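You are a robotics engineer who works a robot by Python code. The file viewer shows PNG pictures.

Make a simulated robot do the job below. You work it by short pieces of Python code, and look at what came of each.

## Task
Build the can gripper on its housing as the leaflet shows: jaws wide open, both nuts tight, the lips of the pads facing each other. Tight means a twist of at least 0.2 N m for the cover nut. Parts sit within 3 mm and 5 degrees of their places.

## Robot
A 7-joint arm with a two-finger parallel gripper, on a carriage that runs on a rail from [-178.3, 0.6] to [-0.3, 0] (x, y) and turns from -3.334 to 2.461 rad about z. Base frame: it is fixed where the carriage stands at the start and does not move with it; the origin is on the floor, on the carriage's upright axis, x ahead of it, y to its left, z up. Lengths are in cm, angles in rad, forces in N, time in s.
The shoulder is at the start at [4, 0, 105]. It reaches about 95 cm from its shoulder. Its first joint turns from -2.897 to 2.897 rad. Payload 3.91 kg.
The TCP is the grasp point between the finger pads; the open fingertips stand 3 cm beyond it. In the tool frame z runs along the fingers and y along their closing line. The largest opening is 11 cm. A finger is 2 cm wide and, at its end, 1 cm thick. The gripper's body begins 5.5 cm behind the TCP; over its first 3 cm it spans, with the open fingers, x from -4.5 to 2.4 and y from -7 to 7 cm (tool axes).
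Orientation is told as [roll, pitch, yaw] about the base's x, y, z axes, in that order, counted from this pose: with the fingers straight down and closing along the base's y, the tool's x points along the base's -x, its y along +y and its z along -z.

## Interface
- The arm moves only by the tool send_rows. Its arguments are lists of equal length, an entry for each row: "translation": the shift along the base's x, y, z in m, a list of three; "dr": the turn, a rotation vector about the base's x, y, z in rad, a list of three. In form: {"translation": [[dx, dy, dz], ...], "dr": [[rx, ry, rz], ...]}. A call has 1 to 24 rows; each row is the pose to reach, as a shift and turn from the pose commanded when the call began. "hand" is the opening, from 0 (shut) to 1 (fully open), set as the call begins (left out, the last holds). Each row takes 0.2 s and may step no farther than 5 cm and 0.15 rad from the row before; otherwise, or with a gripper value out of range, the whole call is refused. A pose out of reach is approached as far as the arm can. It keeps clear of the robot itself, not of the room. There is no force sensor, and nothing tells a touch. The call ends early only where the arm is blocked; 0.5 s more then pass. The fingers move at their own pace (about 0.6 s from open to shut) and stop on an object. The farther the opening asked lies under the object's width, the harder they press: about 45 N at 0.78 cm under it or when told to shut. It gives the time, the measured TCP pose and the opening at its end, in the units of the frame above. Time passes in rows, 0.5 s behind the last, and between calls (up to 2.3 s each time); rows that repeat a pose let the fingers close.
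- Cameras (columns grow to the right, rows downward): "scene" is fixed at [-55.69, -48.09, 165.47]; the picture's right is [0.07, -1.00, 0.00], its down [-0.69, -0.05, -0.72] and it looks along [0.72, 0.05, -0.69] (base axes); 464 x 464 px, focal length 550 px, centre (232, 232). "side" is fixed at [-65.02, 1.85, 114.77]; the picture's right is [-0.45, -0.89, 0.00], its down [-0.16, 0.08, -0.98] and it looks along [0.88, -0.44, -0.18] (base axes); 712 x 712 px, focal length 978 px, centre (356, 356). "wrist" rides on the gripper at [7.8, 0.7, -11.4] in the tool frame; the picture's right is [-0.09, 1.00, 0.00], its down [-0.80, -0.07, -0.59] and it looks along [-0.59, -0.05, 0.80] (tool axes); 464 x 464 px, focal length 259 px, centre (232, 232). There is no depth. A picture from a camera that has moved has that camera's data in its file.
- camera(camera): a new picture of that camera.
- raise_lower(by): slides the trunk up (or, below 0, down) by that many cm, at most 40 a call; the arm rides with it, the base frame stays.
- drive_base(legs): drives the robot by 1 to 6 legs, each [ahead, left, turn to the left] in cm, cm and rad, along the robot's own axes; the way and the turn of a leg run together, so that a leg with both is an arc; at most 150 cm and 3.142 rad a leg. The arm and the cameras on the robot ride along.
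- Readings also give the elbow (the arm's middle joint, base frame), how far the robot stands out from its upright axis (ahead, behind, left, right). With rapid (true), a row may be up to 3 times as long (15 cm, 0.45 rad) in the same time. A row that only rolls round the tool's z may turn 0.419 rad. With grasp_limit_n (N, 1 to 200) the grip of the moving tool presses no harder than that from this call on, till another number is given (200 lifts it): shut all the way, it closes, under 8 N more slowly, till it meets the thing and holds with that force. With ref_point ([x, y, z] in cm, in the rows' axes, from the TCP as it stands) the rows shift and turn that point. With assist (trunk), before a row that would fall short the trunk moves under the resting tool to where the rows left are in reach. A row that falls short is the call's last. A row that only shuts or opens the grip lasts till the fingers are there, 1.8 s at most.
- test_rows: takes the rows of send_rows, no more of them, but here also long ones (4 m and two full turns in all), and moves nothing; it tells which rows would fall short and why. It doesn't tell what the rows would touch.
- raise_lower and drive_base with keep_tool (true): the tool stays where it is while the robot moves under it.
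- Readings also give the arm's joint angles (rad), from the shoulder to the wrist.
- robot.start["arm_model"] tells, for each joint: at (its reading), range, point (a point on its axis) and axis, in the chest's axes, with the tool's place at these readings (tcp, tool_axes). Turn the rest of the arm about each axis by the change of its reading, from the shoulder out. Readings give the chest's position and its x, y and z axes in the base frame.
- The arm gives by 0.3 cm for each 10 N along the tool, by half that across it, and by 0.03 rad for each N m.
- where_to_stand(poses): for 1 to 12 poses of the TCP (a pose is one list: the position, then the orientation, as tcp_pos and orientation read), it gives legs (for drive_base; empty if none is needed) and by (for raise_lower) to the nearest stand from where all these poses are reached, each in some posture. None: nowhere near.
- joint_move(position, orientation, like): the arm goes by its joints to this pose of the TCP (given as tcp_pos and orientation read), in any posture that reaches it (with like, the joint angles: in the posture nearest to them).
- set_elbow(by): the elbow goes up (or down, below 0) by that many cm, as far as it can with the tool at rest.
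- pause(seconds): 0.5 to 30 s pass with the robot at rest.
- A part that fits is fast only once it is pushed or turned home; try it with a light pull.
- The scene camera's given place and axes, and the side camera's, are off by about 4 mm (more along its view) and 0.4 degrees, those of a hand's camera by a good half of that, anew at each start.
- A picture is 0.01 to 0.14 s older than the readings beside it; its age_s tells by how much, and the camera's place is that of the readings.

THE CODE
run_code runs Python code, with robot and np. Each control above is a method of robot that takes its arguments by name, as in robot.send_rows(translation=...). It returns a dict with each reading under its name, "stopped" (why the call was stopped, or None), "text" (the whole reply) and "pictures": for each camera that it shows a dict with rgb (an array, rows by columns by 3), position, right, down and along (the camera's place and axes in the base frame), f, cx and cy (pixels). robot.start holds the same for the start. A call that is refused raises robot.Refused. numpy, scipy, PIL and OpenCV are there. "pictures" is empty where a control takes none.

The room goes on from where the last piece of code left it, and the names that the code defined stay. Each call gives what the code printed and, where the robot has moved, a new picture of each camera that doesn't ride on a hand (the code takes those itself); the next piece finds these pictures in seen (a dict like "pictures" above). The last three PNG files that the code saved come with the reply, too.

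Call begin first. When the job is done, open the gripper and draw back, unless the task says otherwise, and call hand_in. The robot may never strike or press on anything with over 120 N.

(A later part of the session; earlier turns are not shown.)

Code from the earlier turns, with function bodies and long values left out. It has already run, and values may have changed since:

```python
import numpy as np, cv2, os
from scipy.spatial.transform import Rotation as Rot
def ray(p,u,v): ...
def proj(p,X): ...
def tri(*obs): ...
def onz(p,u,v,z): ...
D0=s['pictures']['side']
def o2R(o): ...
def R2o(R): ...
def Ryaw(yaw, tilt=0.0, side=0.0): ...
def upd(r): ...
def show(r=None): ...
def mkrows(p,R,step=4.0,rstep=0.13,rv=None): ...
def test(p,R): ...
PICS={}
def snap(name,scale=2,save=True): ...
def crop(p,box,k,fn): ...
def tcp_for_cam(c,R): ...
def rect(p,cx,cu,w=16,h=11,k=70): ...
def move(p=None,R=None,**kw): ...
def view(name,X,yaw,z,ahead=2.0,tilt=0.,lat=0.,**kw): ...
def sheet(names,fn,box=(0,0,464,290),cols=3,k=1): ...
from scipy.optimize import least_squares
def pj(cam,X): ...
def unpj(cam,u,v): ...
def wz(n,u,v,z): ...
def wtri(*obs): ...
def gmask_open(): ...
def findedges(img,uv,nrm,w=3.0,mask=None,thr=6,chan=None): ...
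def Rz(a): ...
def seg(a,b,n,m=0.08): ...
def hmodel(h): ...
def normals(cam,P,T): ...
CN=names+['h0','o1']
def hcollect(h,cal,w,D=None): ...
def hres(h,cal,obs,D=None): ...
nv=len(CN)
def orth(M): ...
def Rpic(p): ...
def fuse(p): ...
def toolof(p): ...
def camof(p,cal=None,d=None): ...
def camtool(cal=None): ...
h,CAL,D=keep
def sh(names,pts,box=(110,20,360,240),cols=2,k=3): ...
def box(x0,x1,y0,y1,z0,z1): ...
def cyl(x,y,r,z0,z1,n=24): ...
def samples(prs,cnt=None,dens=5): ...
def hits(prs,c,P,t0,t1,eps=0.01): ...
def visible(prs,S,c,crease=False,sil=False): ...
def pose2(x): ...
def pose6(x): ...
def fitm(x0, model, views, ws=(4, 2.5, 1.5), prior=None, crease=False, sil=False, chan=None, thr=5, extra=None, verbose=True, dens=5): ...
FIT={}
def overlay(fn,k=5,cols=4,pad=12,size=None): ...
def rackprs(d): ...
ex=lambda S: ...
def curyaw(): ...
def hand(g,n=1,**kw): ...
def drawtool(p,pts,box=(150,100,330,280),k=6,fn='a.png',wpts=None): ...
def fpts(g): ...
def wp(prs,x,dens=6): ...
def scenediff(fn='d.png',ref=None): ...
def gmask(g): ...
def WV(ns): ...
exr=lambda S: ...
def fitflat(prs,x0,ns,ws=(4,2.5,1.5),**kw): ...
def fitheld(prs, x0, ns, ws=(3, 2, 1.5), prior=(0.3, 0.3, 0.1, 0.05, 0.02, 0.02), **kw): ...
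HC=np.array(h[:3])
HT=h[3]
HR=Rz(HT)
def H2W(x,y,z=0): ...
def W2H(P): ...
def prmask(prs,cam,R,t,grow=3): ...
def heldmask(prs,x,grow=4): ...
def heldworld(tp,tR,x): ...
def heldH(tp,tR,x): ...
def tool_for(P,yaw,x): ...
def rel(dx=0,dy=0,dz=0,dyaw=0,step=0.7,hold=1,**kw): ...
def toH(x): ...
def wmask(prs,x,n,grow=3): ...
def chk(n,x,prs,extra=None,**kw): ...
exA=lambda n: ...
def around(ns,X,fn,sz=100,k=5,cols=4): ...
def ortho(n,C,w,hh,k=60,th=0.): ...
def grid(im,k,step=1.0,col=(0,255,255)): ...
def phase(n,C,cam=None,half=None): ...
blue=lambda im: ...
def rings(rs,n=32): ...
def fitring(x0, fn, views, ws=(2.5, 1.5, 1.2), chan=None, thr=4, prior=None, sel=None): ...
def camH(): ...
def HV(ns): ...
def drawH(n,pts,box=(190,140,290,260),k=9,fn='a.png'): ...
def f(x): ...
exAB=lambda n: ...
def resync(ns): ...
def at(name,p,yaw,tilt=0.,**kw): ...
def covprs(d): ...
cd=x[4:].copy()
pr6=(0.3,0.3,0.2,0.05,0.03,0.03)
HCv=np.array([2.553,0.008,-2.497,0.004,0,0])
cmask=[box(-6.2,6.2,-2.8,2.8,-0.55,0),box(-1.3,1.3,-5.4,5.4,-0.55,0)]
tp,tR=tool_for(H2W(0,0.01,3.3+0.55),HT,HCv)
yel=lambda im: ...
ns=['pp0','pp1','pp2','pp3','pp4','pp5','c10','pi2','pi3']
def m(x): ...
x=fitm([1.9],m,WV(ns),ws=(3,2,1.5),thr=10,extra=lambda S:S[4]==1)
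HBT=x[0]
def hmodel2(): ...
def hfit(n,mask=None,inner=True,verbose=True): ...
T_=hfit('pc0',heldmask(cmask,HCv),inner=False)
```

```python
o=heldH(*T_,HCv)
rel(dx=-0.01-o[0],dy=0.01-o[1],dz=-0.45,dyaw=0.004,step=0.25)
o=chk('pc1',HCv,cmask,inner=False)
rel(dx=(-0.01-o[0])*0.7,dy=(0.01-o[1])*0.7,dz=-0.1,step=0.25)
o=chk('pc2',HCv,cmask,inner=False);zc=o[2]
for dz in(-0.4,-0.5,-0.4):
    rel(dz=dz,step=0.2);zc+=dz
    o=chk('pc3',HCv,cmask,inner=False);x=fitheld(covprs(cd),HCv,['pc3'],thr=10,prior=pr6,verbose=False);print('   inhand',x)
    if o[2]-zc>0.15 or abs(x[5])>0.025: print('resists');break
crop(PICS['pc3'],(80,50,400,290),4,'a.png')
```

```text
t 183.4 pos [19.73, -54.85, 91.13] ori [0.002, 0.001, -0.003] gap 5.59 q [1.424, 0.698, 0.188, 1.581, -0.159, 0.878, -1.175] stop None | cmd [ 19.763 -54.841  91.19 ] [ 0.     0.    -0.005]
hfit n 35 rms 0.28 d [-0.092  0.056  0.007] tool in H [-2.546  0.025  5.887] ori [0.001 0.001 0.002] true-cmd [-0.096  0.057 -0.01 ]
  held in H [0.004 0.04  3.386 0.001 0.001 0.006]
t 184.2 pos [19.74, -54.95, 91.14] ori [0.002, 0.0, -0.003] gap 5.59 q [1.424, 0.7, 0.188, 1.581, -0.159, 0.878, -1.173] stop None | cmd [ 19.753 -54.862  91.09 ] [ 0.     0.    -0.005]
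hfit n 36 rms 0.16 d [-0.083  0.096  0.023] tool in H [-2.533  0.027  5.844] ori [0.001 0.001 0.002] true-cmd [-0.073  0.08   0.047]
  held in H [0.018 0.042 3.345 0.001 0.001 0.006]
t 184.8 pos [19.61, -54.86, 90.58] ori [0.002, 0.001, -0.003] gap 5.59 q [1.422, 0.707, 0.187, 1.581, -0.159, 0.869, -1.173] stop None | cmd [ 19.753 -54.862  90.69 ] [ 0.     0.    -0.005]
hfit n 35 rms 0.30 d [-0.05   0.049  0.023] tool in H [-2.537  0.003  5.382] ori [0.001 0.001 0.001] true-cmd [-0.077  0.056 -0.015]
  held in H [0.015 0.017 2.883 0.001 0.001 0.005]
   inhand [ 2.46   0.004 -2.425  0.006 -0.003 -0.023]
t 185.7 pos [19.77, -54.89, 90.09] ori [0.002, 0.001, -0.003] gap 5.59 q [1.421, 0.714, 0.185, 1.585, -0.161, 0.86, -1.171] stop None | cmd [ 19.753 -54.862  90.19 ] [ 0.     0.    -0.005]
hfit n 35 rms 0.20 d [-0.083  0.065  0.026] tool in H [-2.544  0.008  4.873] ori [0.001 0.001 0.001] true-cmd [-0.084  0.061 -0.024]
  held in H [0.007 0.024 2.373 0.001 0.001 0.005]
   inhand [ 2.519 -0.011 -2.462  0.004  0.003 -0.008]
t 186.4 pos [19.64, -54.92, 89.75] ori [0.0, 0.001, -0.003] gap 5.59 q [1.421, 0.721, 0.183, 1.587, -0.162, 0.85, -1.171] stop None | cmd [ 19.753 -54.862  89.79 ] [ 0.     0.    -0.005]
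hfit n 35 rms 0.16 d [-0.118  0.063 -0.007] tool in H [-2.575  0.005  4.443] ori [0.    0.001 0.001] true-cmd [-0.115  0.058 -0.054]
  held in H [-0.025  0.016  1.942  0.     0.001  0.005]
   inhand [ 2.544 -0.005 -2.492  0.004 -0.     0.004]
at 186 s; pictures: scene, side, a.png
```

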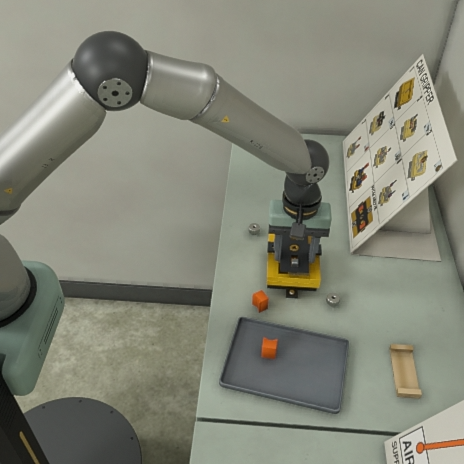

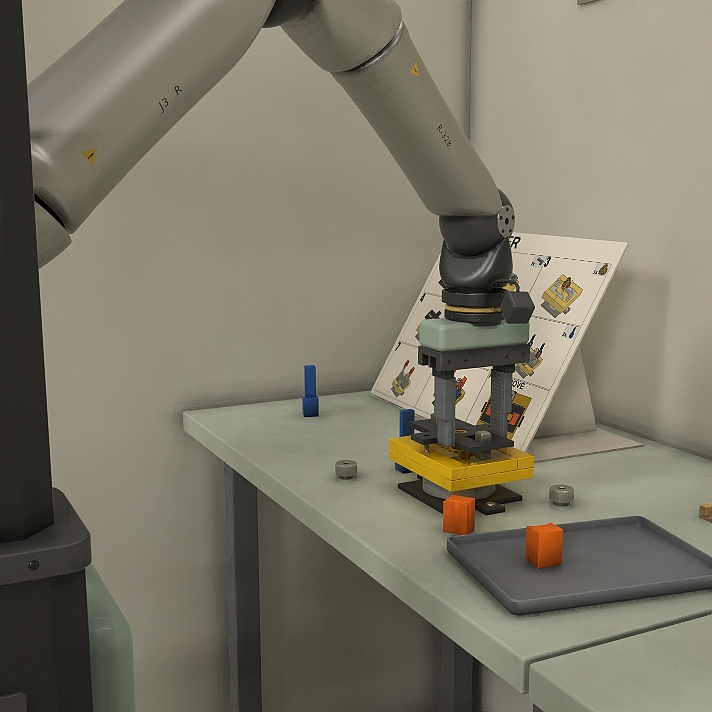

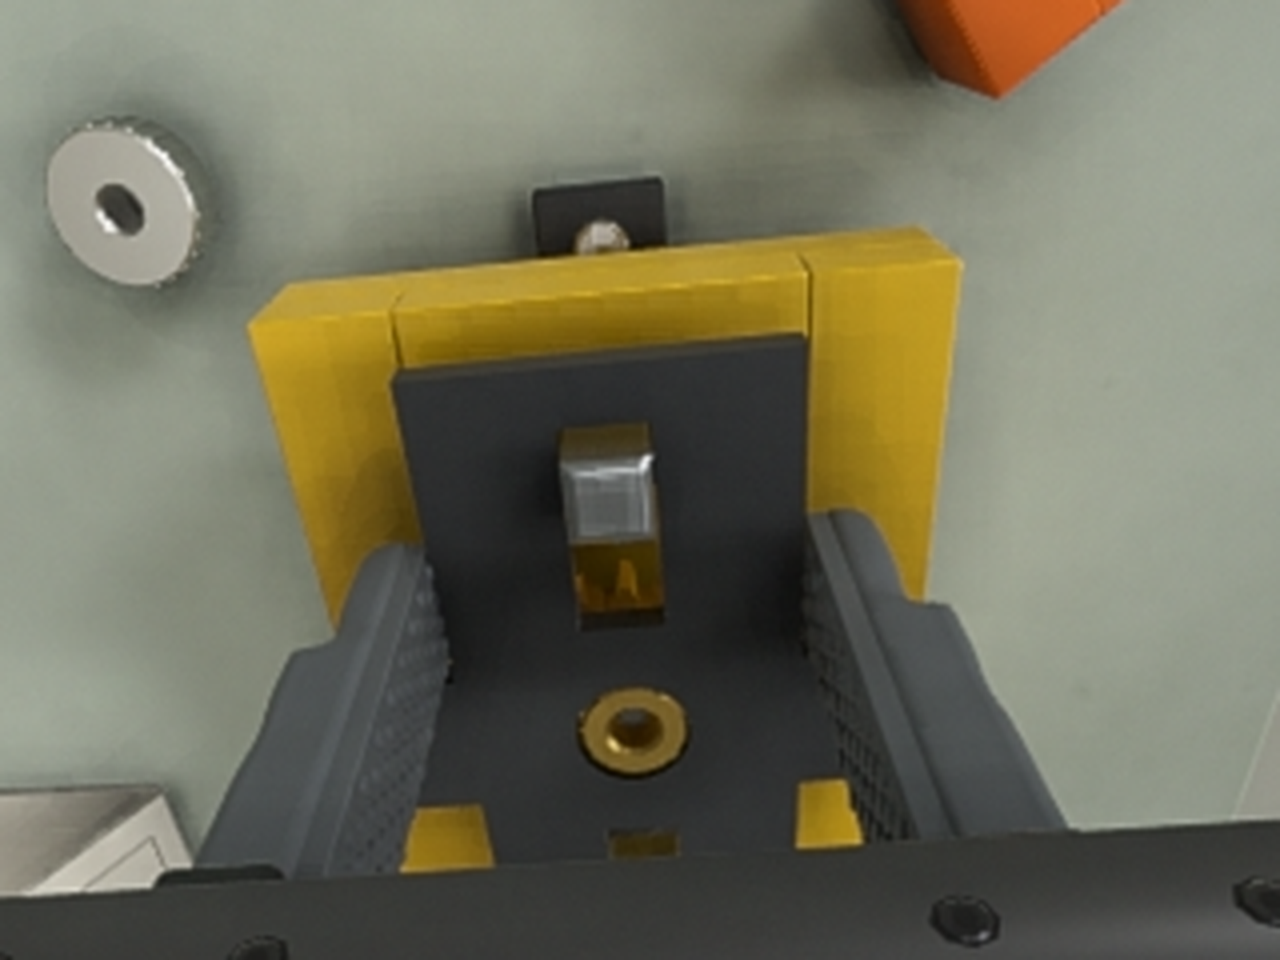

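```python
zc=o[2]
rel(dx=0.02,dyaw=-0.002,dz=-0.25,step=0.15);zc-=0.25
for dz in(-0.25,-0.4,-0.35,-0.2):
    rel(dz=dz,step=0.2);zc+=dz
    o=chk('pc4',HCv,cmask,inner=False);x=fitheld(covprs(cd),HCv,['pc4'],thr=10,prior=pr6,verbose=False);print('   inhand',x,'zc',zc)
    if o[2]-zc>0.15 or abs(x[5])>0.03: print('resists');break
crop(PICS['pc4'],(80,50,400,290),4,'a.png')
```

```text
t 187.2 pos [19.69, -54.84, 89.38] ori [0.0, 0.001, -0.007] gap 5.59 q [1.417, 0.724, 0.182, 1.587, -0.162, 0.846, -1.166] stop None | cmd [ 19.773 -54.862  89.54 ] [ 0.     0.    -0.007]
t 187.9 pos [19.75, -54.87, 89.28] ori [0.0, 0.001, -0.007] gap 5.59 q [1.417, 0.728, 0.18, 1.587, -0.164, 0.843, -1.166] stop None | cmd [ 19.773 -54.862  89.29 ] [ 0.     0.    -0.007]
hfit n 34 rms 0.18 d [-0.105  0.069  0.029] tool in H [-2.556 -0.003  4.042] ori [ 0.     0.002 -0.002] true-cmd [-0.116  0.05   0.045]
  held in H [-0.007  0.001  1.54   0.     0.002  0.002]
   inhand [ 2.517  0.007 -2.408  0.004  0.005  0.004] zc 1.4421498515924185
t 188.6 pos [19.67, -54.9, 88.98] ori [0.0, 0.001, -0.007] gap 5.59 q [1.415, 0.733, 0.178, 1.588, -0.164, 0.836, -1.164] stop None | cmd [ 19.773 -54.862  88.89 ] [ 0.     0.    -0.007]
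hfit n 34 rms 0.16 d [-0.114  0.046  0.012] tool in H [-2.562 -0.015  3.634] ori [ 0.     0.002 -0.002] true-cmd [-0.123  0.039  0.037]
  held in H [-0.013 -0.012  1.133  0.     0.002  0.002]
   inhand [ 2.54  -0.008 -2.471  0.006  0.006 -0.002] zc 1.0421498515924186
t 189.3 pos [19.81, -54.94, 88.59] ori [0.0, -0.001, -0.007] gap 5.59 q [1.417, 0.74, 0.178, 1.59, -0.164, 0.827, -1.166] stop None | cmd [ 19.773 -54.862  88.54 ] [ 0.     0.    -0.007]
hfit n 34 rms 0.20 d [-0.144  0.046 -0.012] tool in H [-2.565 -0.014  3.253] ori [ 0.    -0.    -0.002] true-cmd [-0.126  0.04   0.006]
  held in H [-0.012 -0.009  0.756  0.    -0.     0.002]
   inhand [ 2.478 -0.04  -2.371  0.006  0.006  0.024] zc 0.6921498515924186
t 189.8 pos [19.8, -54.93, 88.58] ori [0.0, -0.001, -0.007] gap 5.59 q [1.417, 0.74, 0.178, 1.59, -0.164, 0.826, -1.166] stop None | cmd [ 19.773 -54.862  88.34 ] [ 0.     0.    -0.007]
hfit n 34 rms 0.19 d [-0.138  0.044  0.077] tool in H [-2.562 -0.009  3.236] ori [-0.    -0.    -0.002] true-cmd [-0.123  0.044  0.189]
  held in H [-0.008 -0.006  0.739 -0.    -0.     0.002]
   inhand [ 2.47  -0.041 -2.357  0.007  0.008  0.026] zc 0.4921498515924186
resists
at 190 s; pictures: scene, side, a.png
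```

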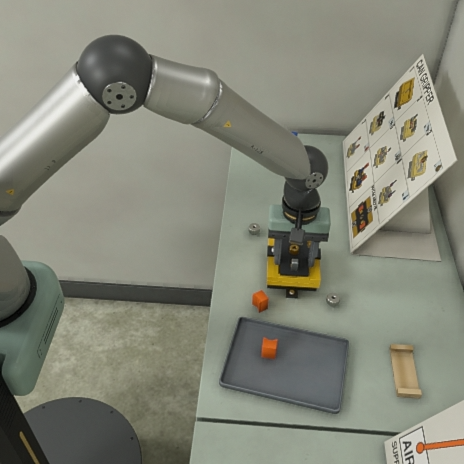

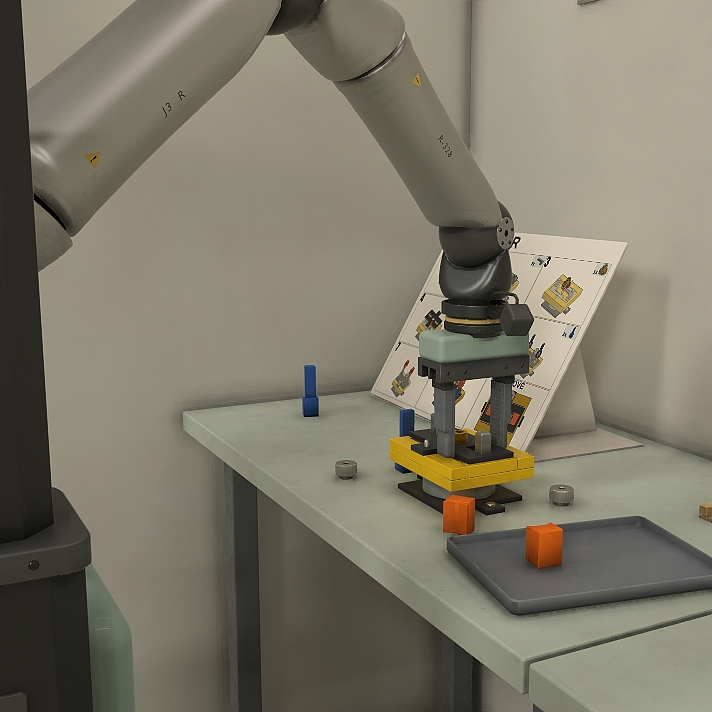

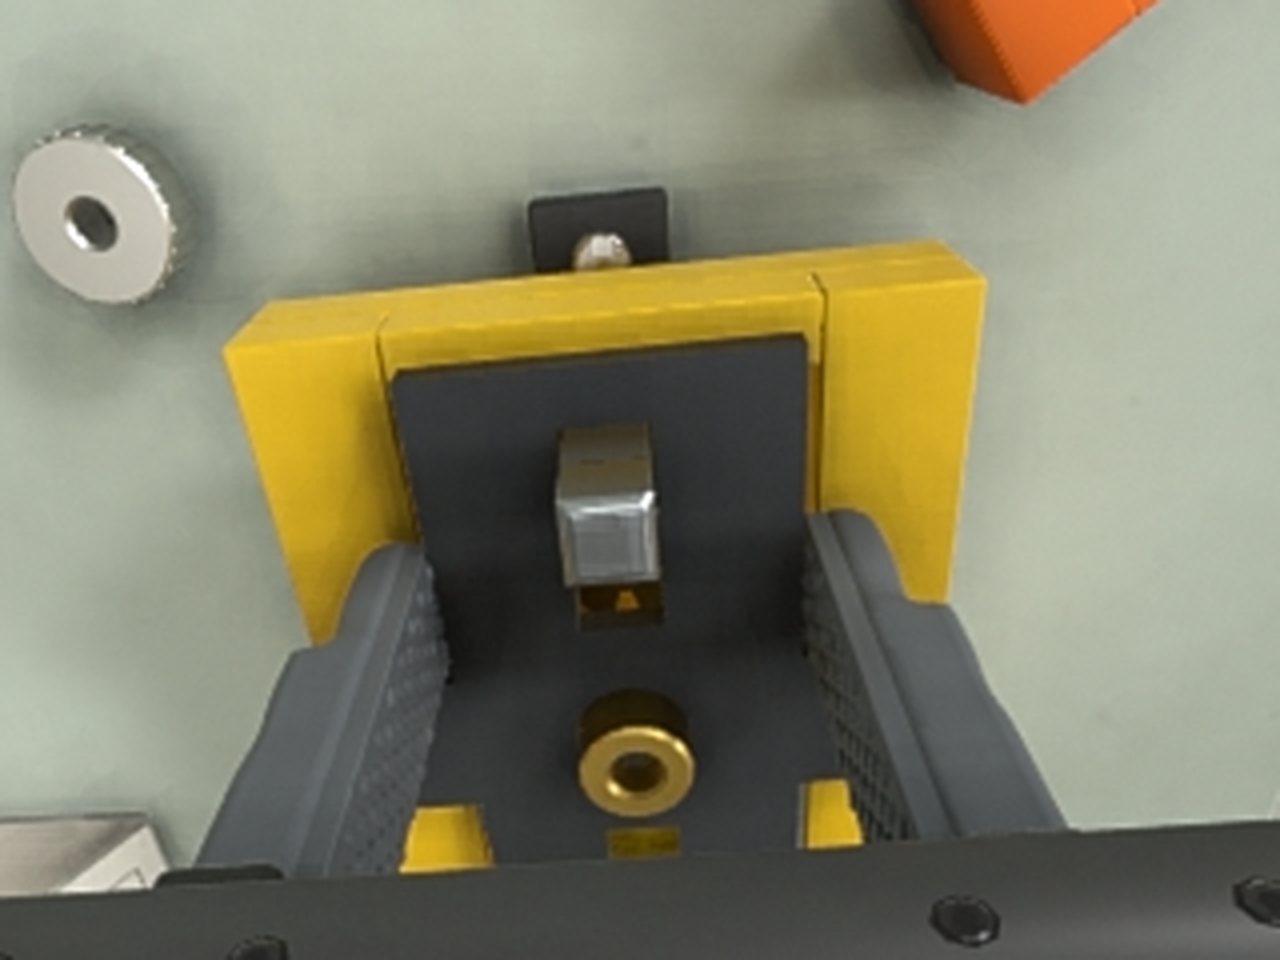

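```python
rel(dz=0.17)
hand(0.62,n=3)
rel(dz=6,step=1.5)
hand(1.0,n=3)
view('sc0',H2W(0,0),0,94,2.5)
view('sc1',H2W(0,0),-np.pi/2,94,3)
# low oblique view from the robot's side
R=Ryaw(-np.pi/2,0.85);cam=H2W(0,17,8.5);tp=tcp_for_cam(cam,R);print(tp)
move([22,-50,98],Ryaw(-np.pi/2,0.4))
test(tp,R)
```

```text
t 190.3 pos [19.81, -54.93, 88.58] ori [0.0, -0.001, -0.007] gap 5.59 q [1.415, 0.738, 0.178, 1.592, -0.164, 0.827, -1.164] stop None | cmd [ 19.773 -54.862  88.51 ] [ 0.     0.    -0.007]
t 191.3 pos [19.71, -54.98, 88.46] ori [0.0, -0.001, -0.007] gap 6.86 q [1.414, 0.738, 0.178, 1.59, -0.164, 0.827, -1.164] stop None | cmd [ 19.773 -54.862  88.51 ] [ 0.     0.    -0.007]
t 192.6 pos [19.8, -54.83, 94.42] ori [0.0, 0.001, -0.007] gap 6.86 q [1.442, 0.653, 0.218, 1.56, -0.164, 0.946, -1.162] stop None | cmd [ 19.773 -54.862  94.51 ] [ 0.     0.    -0.007]
t 193.6 pos [19.77, -54.82, 94.42] ori [0.0, 0.001, -0.007] gap 10.98 q [1.442, 0.653, 0.218, 1.562, -0.164, 0.946, -1.164] stop None | cmd [ 19.773 -54.862  94.51 ] [ 0.     0.    -0.007]
t 194.5 pos [24.56, -54.78, 93.83] ori [0.002, -0.001, 0.001] gap 10.98 q [1.356, 0.696, 0.216, 1.497, -0.169, 0.965, -1.091] stop None | cmd [ 24.713 -54.821  94.   ] [ 0.  0. -0.]
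t 197.7 pos [22.12, -57.83, 94.05] ori [0.001, 0.001, -1.569] gap 10.98 q [1.161, 0.74, -0.166, 1.407, 0.134, 1.005, 0.213] stop None | cmd [ 22.213 -57.821  94.   ] [ 0.     0.    -1.571]
[ 21.708 -51.621  92.17 ]
t 198.9 pos [21.97, -50.11, 97.95] ori [0.0, -0.399, -1.567] gap 10.98 q [0.883, 0.386, -0.339, 1.97, -0.058, 0.433, 0.44] stop None | cmd [ 22. -50.  98.] [ 0.    -0.4   -1.571]
every row is in reach
at 199 s; pictures: scene, side
```

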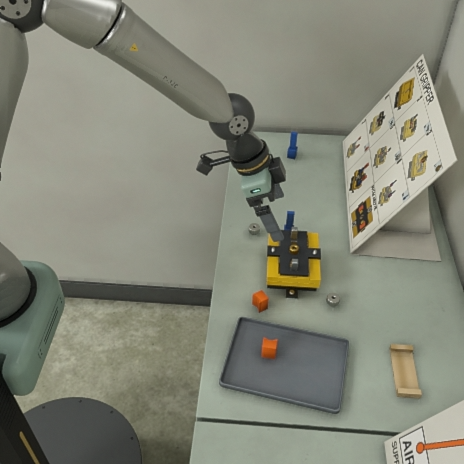

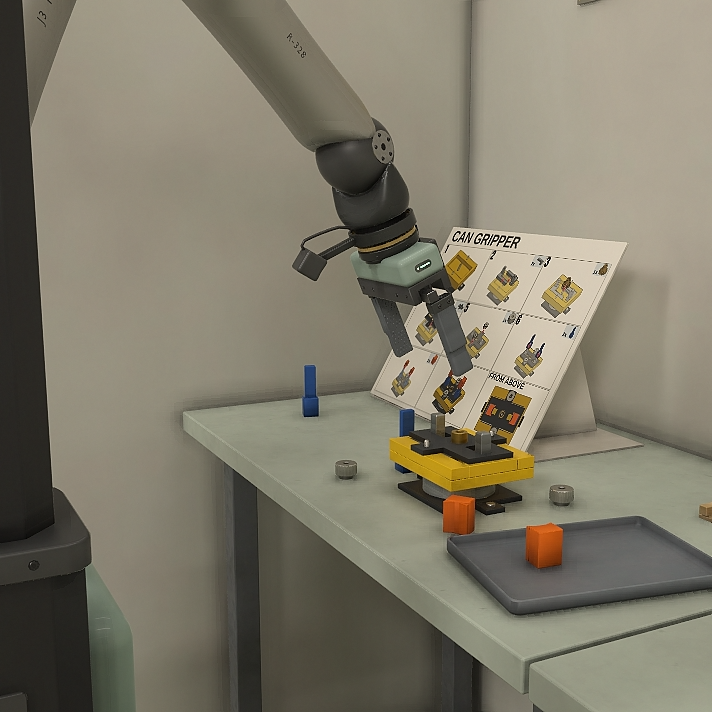

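```python
move(tp+[0,-0.5,1.0],Ryaw(-np.pi/2,0.8),hold=1,rstep=0.08)
p=snap('sc2',save=False)
crop(p,(60,40,400,260),4,'a.png')
sheet(['sc0','sc1'],'b.png',box=(120,20,350,240),cols=2,k=4)
move([22,-52,98],Ryaw(-np.pi/2,0.3),rstep=0.08)
```

```text
t 200.4 pos [21.57, -52.16, 93.14] ori [-0.001, -0.798, -1.572] gap 10.98 q [0.485, 0.614, -0.773, 2.162, -0.094, -0.206, 0.668] stop None | cmd [ 21.708 -52.121  93.17 ] [ 0.    -0.8   -1.571]
t 202.1 pos [21.96, -52.0, 98.11] ori [0.006, -0.299, -1.575] gap 10.98 q [1.079, 0.438, -0.154, 1.838, -0.066, 0.592, 0.415] stop None | cmd [ 22. -52.  98.] [ 0.    -0.3   -1.571]
at 202 s; pictures: scene, side, a.png, b.png
```

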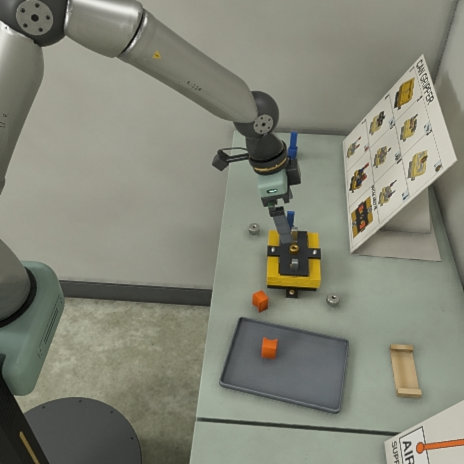

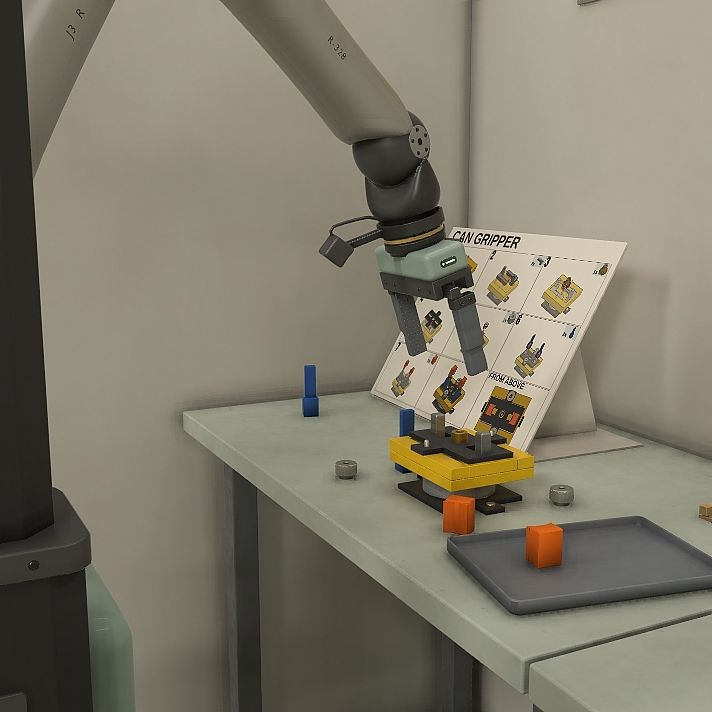

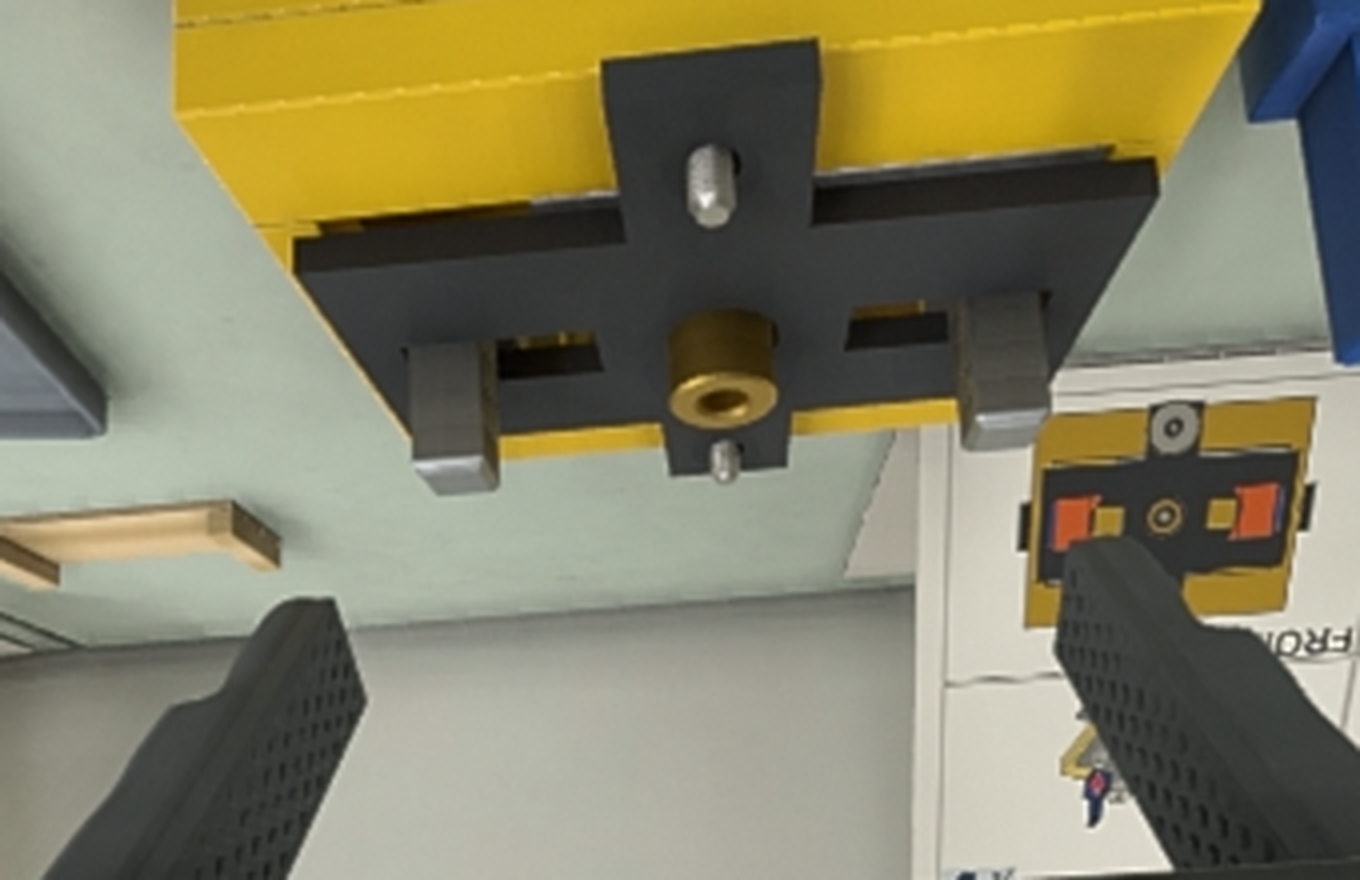

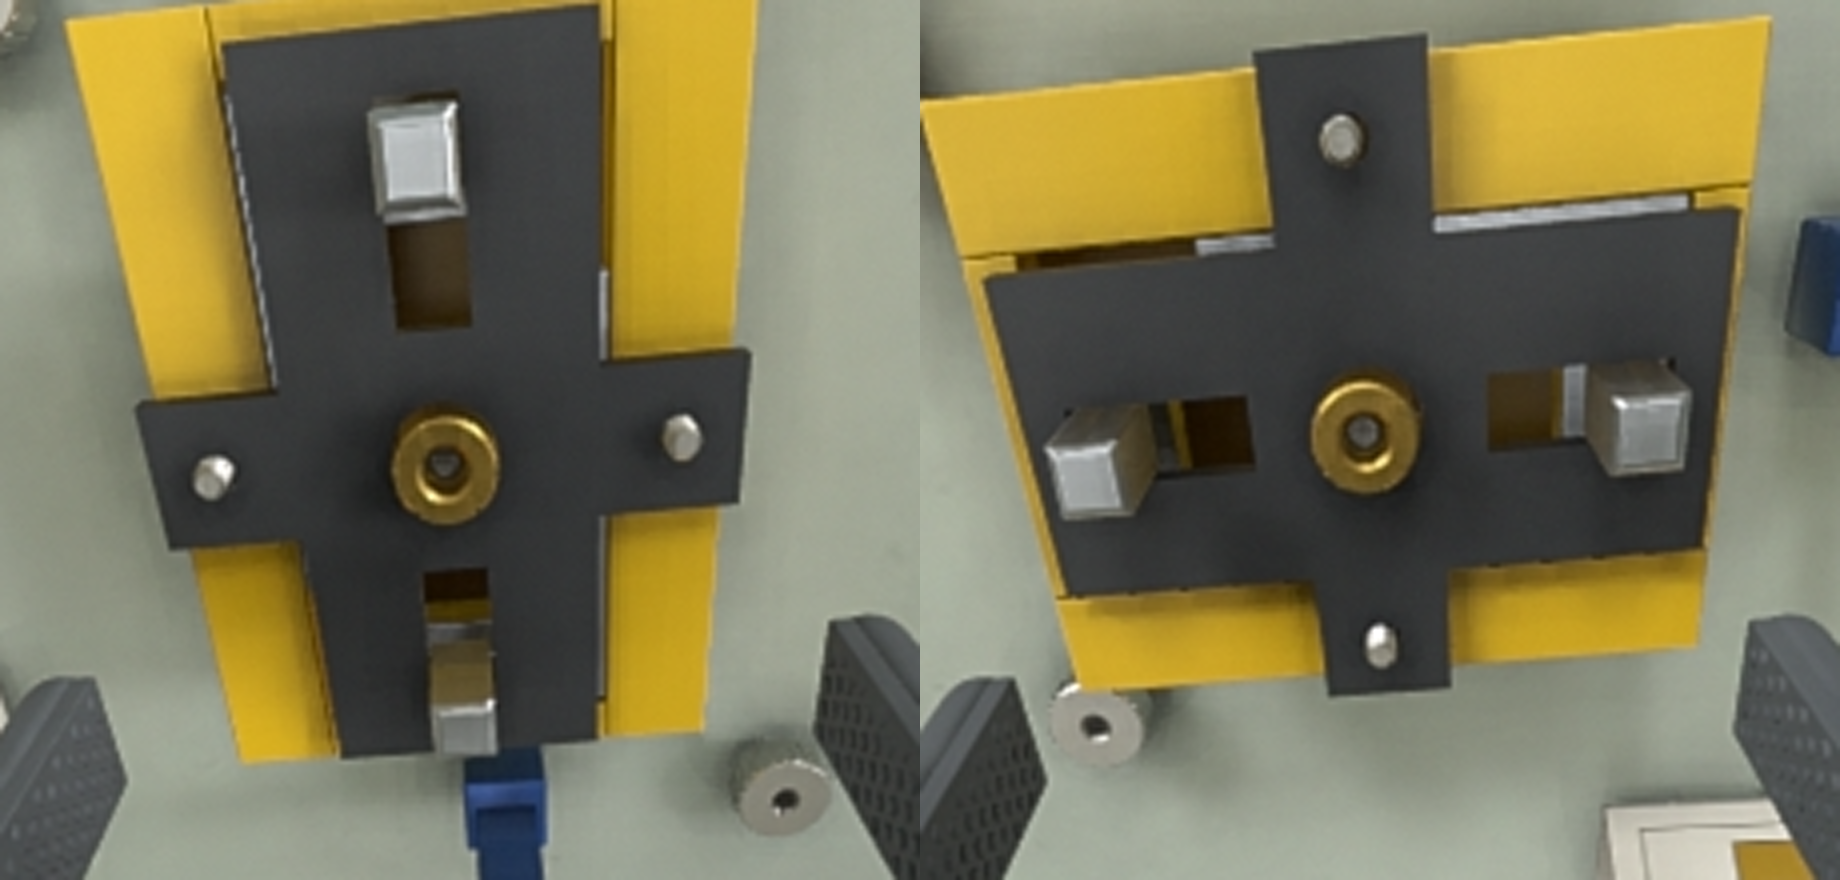

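```python
ns=['sc0','sc1','sc2']
for n in ns: PICS[n].pop('d',None)
x=fitm([HC[0],HC[1],86.03,HT],lambda x:(covprs(cd),[pose2(x)]*3),WV(ns),ws=(3,2,1.5),thr=10);print('cover',x,toH(x),FIT['sd'])
SC=x.copy()
# housing corners from the low view and top views
p=PICS['sc2']
print(wtri(('sc2',60+176/4,40+117/4),('sc1',120+(922-920)/4,20+101/4),('sc0',120+756/4,20-0.2)))
for uv in[(176,117),(1258,8)]:
    c,d=unpj(camof(p),60+uv[0]/4,40+uv[1]/4)
    for yy in(5.2,5.15):
        n_=HR[:,1];t=(yy-(c-HC)@n_)/(d@n_);print(yy,W2H(c+t*d))
print('stud+',*[ (W2H(X),e) for X,e in [wtri(('sc2',60+712/4,40+216/4),('sc1',120+(1341-920)/4,20+143/4),('sc0',120+685/4,20+443/4))]])
print('stud-',*[ (W2H(X),e) for X,e in [wtri(('sc2',60+726/4,40+478/4),('sc1',120+(1382-920)/4,20+655/4),('sc0',120+209/4,20+484/4))]])
print('hub',*[ (W2H(X),e) for X,e in [wtri(('sc2',60+724/4,40+400/4),('sc1',120+(1365-920)/4,20+435/4),('sc0',120+445/4,20+470/4))]])
print('postA',*[ (W2H(X),e) for X,e in [wtri(('sc2',60+1004/4,40+434/4),('sc1',120+(1648-920)/4,20+435/4),('sc0',120+466/4,20+730/4))]])
print('postB',*[ (W2H(X),e) for X,e in [wtri(('sc2',60+457/4,40+478/4),('sc1',120+(1086-920)/4,20+481/4),('sc0',120+415/4,20+158/4))]])
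```

```text
rms [(0.59, 306), (0.45, 284), (0.48, 276)]
cover [ 22.303 -54.843  85.988  -0.006] [ 0.09  -0.021  0.695 -0.001] [0.004 0.003 0.005 0.001]
(array([ 15.959, -49.59 ,  85.564]), [array([3.3, 1.8]), array([ 3.2, -0.3]), array([ 2.2, -6.6])])
5.2 [-6.445  5.2    0.156]
5.15 [-6.474  5.15   0.111]
5.2 [6.537 5.2   0.184]
5.15 [6.567 5.15  0.14 ]
stud+ (array([-0.004,  4.175,  1.41 ]), [array([-0.7, -0.1]), array([0.4, 0.1]), array([0.1, 0.3])])
stud- (array([ 0.012, -4.244,  1.32 ]), [array([-0.4,  0.1]), array([ 0.5, -0.1]), array([-0. , -0.1])])
hub (array([0.018, 0.024, 1.763]), [array([-0.8, -0.3]), array([0.4, 0.7]), array([0.6, 0.4])])
postA (array([ 4.575, -0.008,  2.785]), [array([-0.4,  0.1]), array([ 0.4, -0.3]), array([-0.2, -0. ])])
postB (array([-4.572, -0.039,  2.737]), [array([-1. ,  0.2]), array([1. , 0.2]), array([0.2, 0. ])])
at 202 s; pictures: none, as the robot has not moved
```

```python
h_old=h.copy();CAL_old=CAL.copy()
D=np.array([PICS[n]['d'] for n in CN]);hh=h.copy();hh[2]=85.44;hh[4:]*=0.993;cal=CAL.copy()
for w in (2,):
    obs=hcollect(hh,cal,w,D)
    def f(x):
        DD=x[16:].reshape(nv,6)
        return np.hstack(hres(x[:8],x[8:16],obs,DD)+[[(x[2]-85.44)*100],(x[8:11]-CAL_old[:3])*0.7/0.02,(x[11:14]-CAL_old[3:6])*0.7/0.0005,x[14:16]*1e4,(DD[:,:3]*0.7/0.035).ravel(),(DD[:,3:]*0.7/0.001).ravel()])
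    o=least_squares(f,np.r_[hh,cal,D.ravel()],loss='soft_l1',f_scale=0.8);hh=o.x[:8];cal=o.x[8:16]
print(hh,cal,o.cost)
h=hh.copy()
ns=['pp0','pp1','pp2','pp3','pp4','pp5','c10']
def m(x): return [box(-h[4],h[4],-h[5],h[5],-x[0],0)],[(HR,h[:3])]*len(ns)
x=fitm([2.4],m,WV(ns),ws=(3,2,1.5),thr=10,extra=lambda S:S[4]==1);print(x,FIT['sd']);HBT=x[0]
N1=[33.3,-46.5]
move([32,-47,95],Ryaw(-np.pi/2))
view('n10',N1,-np.pi/2,91.5,-0.5)
view('n11',N1,-0.3,91.5,2)
view('n12',N1,-2.8,91.5,2)
view('n13',N1,-np.pi/2-0.4,90,1.0,tilt=0.6,rstep=0.1)
AR=around(['n10','n11','n12','n13'],[33.3,-46.5,81],'a.png',sz=80,k=8,cols=2)
```

```text
[ 22.211 -54.817  85.438  -0.005   6.572   5.173   5.645   3.045] [ 0.064 -0.241  0.027 -0.002  0.    -0.     0.    -0.   ] 34.29861339330195
rms [(0.43, 66), (0.29, 66), (0.28, 66), (0.21, 66), (0.15, 66), (0.18, 66), (0.34, 66)]
[2.83] [0.014]
t 203.2 pos [31.75, -46.9, 94.82] ori [0.0, 0.001, -1.576] gap 10.98 q [0.983, 0.579, -0.07, 1.66, 0.051, 0.904, 0.501] stop None | cmd [ 32. -47.  95.] [ 0.     0.    -1.571]
t 203.9 pos [33.07, -45.83, 91.35] ori [0.002, 0.003, -1.573] gap 10.98 q [0.955, 0.63, -0.068, 1.688, 0.058, 0.827, 0.524] stop None | cmd [ 33.3 -46.   91.5] [ 0.     0.    -1.571]
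t 206.2 pos [35.17, -47.05, 91.42] ori [0.001, 0.001, -0.3] gap 10.98 q [1.155, 0.686, 0.241, 1.6, -0.199, 0.881, -0.539] stop None | cmd [ 35.211 -47.091  91.5  ] [ 0.   0.  -0.3]
t 210.8 pos [31.39, -47.24, 91.31] ori [0.0, 0.002, -2.802] gap 10.98 q [0.792, 0.656, -0.349, 1.684, 0.284, 0.85, 1.538] stop None | cmd [ 31.416 -47.17   91.5  ] [ 0.   0.  -2.8]
t 213.4 pos [32.87, -47.28, 89.98] ori [0.001, -0.598, -1.967] gap 10.98 q [0.333, 0.731, -0.656, 1.887, -0.323, 0.403, 1.452] stop None | cmd [ 32.911 -47.421  90.   ] [ 0.    -0.6   -1.971]
at 213 s; pictures: scene, side, a.png
```

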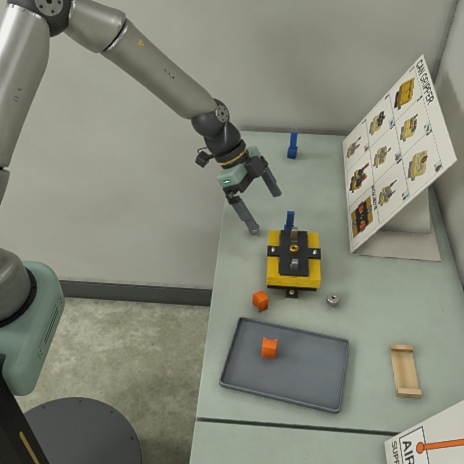

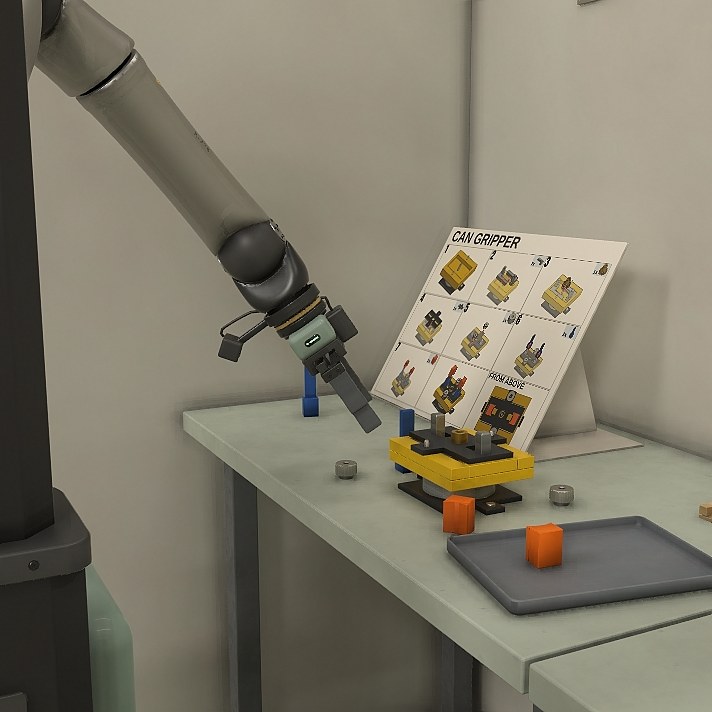

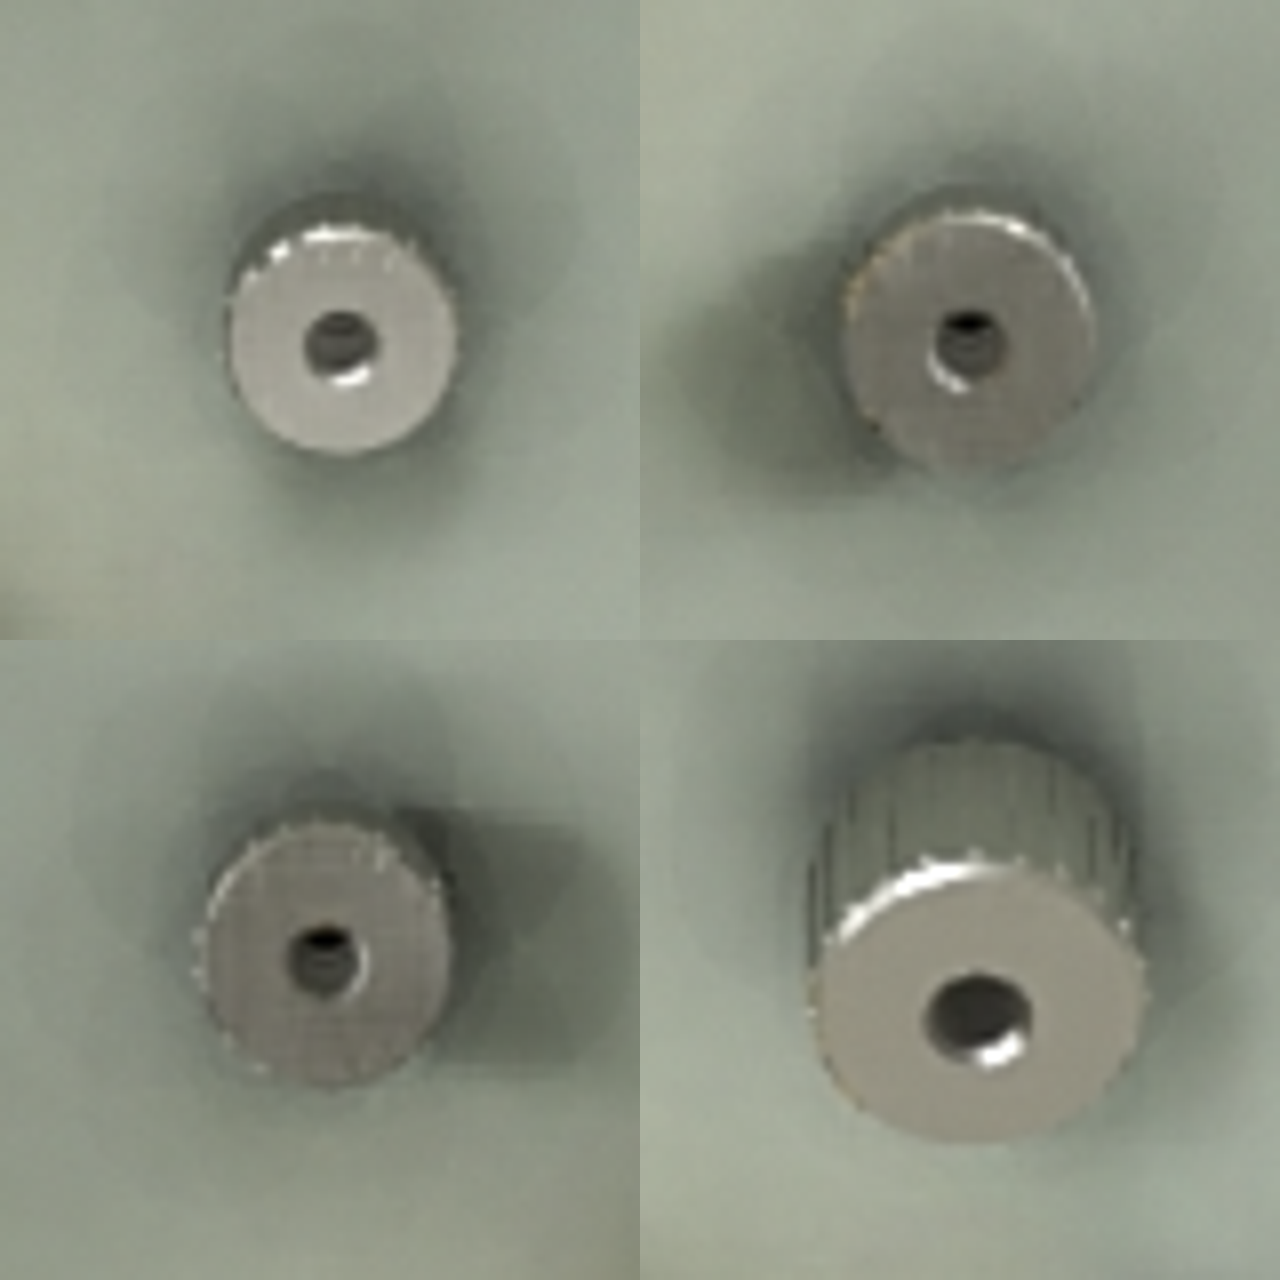

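```python
X,e=wtri(AR(343,344),AR(969,346),AR(326,960),AR(980,1012));print(X,e)
def f(x):
    P,T=rings([(x[3],0),(x[4],0)]);return P+x[:3],T
x=fitring([*X,1.18,0.37],f,WV(['n10','n11','n12','n13']));print(x)
NP1=x[:3].copy();NR=x[3:].copy()
n,u,v=AR(975,738);c,d=unpj(camof(PICS[n]),u,v)
for z in(80,80.1,80.2,80.3,80.4): print(z,np.linalg.norm((c+d*(z-c[2])/d[2]-NP1)[:2]))
crop(D0,(320,420,600,540),6,'a.png')
for uv in[(534,457.5),(534,478),(449,470.5),(449,490.5)]:
    c,d=ray(D0,*uv);t=(HC[0]-6.57-c[0])/d[0];print(c+t*d)
```

```text
[ 33.471 -46.476  81.634] [array([-0.3, -0.6]), array([-0.4,  0.9]), array([-0.2,  0.5]), array([ 0.1, -0.2])]
ring rms [(0.64, 61), (0.72, 60), (0.44, 59), (0.47, 61)]
[ 33.449 -46.453  81.664   1.256   0.344]
80 0.8884433794959812
80.1 0.961300981718613
80.2 1.0342476813730597
80.3 1.1072658693770558
80.4 1.1803422785948803
[ 15.643 -60.121  85.207]
[ 15.643 -60.215  82.931]
[ 15.643 -49.52   85.259]
[ 15.643 -49.563  83.14 ]
at 213 s; pictures: a.png
```

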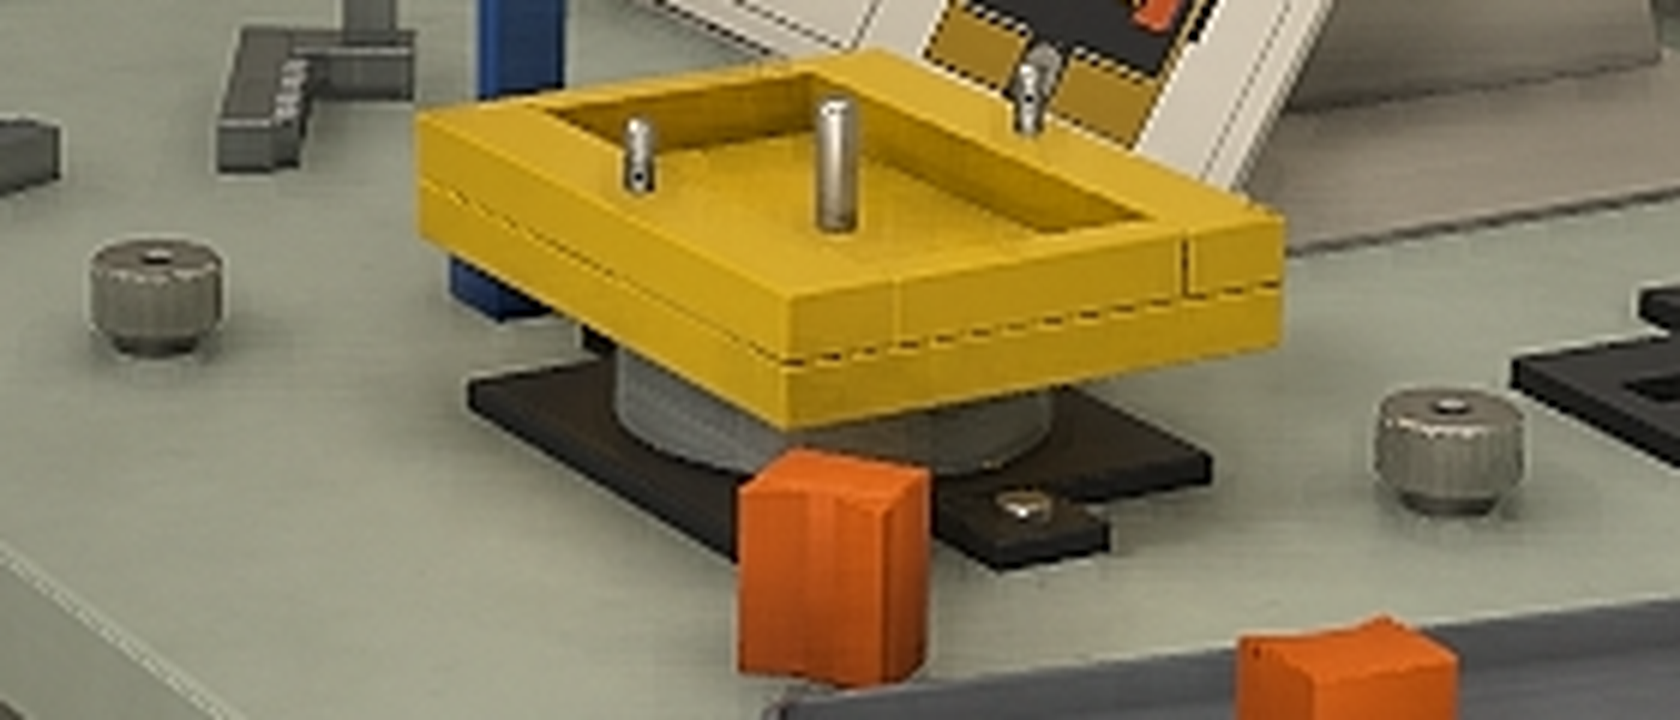

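```python
def xf(prs,x,y,z,th):
    R=Rz(th)[:2,:2];return [(V@R.T+[x,y],z0+z,z1+z,k) for V,z0,z1,k in prs]
def static(g):
    a,b,zt,hb,cx,cy,cz,cth=g
    return [box(-a,a,-b,b,zt-hb,zt)]+xf(covprs(cd),cx,cy,cz,cth)
OCC=[cyl(0,0,1.0,0,1.9),box(3.9,5.3,-0.7,0.7,0,2.9),box(-5.3,-3.9,-0.7,0.7,0,2.9),cyl(0,4.2,0.4,0,1.5),cyl(0,-4.2,0.4,0,1.5)]
GS=np.array([6.572,5.173,0.147,2.35,0.05,-0.02,0.695,-0.001])
def sobs(n,g,d,w,mask,cnt=None):
    p=PICS[n];prs=static(g);S=samples(prs,cnt,dens=3);cam=camof(p,None,d)
    use=visible(prs,S,W2H(cam[0]))
    use&=~((S[5]>0)&(np.abs(S[0][:,1]-g[5])<1.0)&(np.abs(S[0][:,0])<5.6))
    m=gmask(p['gap'])|prmask(OCC,cam,HR,HC,2)
    if mask is not None: m=m|mask
    uv,nr=normals(cam,S[0]@HR.T+HC,S[1]@HR.T);e,ok,gr=findedges(p['rgb'],uv,nr,w,m,thr=10);ok&=use
    return np.where(ok)[0],e[ok],nr[ok]
CNT=samples(static(GS),dens=3)[-1]
def sfit(n,mask=None,verbose=True):
    p=PICS[n];p.pop('d',None);d=np.zeros(6);P=samples(static(GS),CNT)[0]@HR.T+HC
    for w in(3,2,1.5):
        i,e,nr=sobs(n,GS,d,w,mask,CNT)
        rs=lambda d:((pj(camof(p,None,d),P[i])-e)*nr).sum(1)
        d=least_squares(lambda d:np.r_[rs(d),d[:3]*0.6/0.06,d[3:]*0.6/0.001],d,loss='soft_l1',f_scale=0.5).x
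    p['d']=d;tp,tR=toolof(p);tp=tp+d[:3];tR=Rot.from_rotvec(d[3:]).as_matrix()@tR
    if verbose: print('sfit n',len(i),'rms %.2f'%np.sqrt(np.mean(rs(d)**2)),'tool in H',W2H(tp),'ori',R2o(HR.T@tR),'true-cmd',tp-p['cp'])
    return tp,tR
move([30,-48,95],Ryaw(-np.pi/2),rstep=0.1)
at('sd0',H2W(0,4.2,7),-np.pi/2)
at('sd1',H2W(-1,2,7),-0.2)
at('sd2',H2W(0,0,7),0.8)
at('sd3',H2W(0,4.2,7),1.5)
ns=['sc0','sc1','sc2','sd0','sd1','sd2','sd3'];Dn=np.zeros((len(ns),6))
for n in ns: PICS[n].pop('d',None)
for w in(3,2,1.5):
    ob=[sobs(n,GS,Dn[j],w,None,CNT) for j,n in enumerate(ns)]
    def rs(x):
        P=samples(static(x[:8]),CNT)[0]@HR.T+HC;DD=x[8:].reshape(-1,6)
        return [((pj(camof(PICS[n],None,DD[j]),P[i])-e)*nr).sum(1) for j,(n,(i,e,nr)) in enumerate(zip(ns,ob))]
    def f(x):
        DD=x[8:].reshape(-1,6);return np.hstack(rs(x)+[(DD[:,:3]*0.7/0.04).ravel(),(DD[:,3:]*0.7/0.001).ravel()])
    o=least_squares(f,np.r_[GS,Dn.ravel()],loss='soft_l1',f_scale=0.6);GS=o.x[:8];Dn=o.x[8:].reshape(-1,6)
print(GS,[round(float(np.sqrt(np.mean(r**2))),2) for r in rs(o.x)]);print(Dn[:,:3])
for j,n in enumerate(ns): PICS[n]['d']=Dn[j]
AR=around(ns,H2W(0,4.2,1.1),'a.png',sz=32,k=12,cols=4)
AR2=around(ns,H2W(0,-4.2,1.1),'b.png',sz=32,k=12,cols=4)
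```

```text
t 215.3 pos [29.99, -48.06, 94.99] ori [0.004, 0.004, -1.569] gap 10.98 q [1.052, 0.578, -0.033, 1.66, 0.028, 0.902, 0.471] stop None | cmd [ 30. -48.  95.] [ 0.     0.    -1.571]
t 216.5 pos [22.13, -50.67, 92.32] ori [0.004, 0.002, -1.572] gap 10.98 q [1.204, 0.604, -0.033, 1.707, 0.031, 0.833, 0.319] stop None | cmd [ 22.233 -50.621  92.293] [ 0.     0.    -1.571]
t 219.2 pos [21.18, -52.94, 92.19] ori [0.001, 0.0, -0.2] gap 10.98 q [1.461, 0.658, 0.286, 1.637, -0.227, 0.88, -0.888] stop None | cmd [ 21.222 -52.817  92.293] [ 0.   0.  -0.2]
t 221.3 pos [22.19, -54.8, 92.23] ori [0.003, -0.003, 0.801] gap 10.98 q [1.604, 0.754, 0.527, 1.543, -0.429, 0.965, -1.749] stop None | cmd [ 22.213 -54.821  92.293] [0.  0.  0.8]
t 222.9 pos [22.25, -50.68, 92.3] ori [0.005, 0.001, 1.504] gap 10.98 q [1.714, 0.71, 0.684, 1.709, -0.548, 0.923, -2.313] stop None | cmd [ 22.233 -50.621  92.293] [0.  0.  1.5]
[ 6.567  5.171  0.112  2.333  0.097 -0.015  0.763  0.   ] [0.36, 0.41, 0.37, 0.28, 0.21, 0.26, 0.44]
[[ 0.03   0.016 -0.018]
 [ 0.04  -0.014 -0.021]
 [-0.019 -0.     0.085]
 [ 0.001 -0.027  0.008]
 [ 0.043  0.031 -0.039]
 [ 0.002  0.05   0.033]
 [-0.022 -0.016 -0.004]]
at 223 s; pictures: scene, side, a.png, b.png
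```

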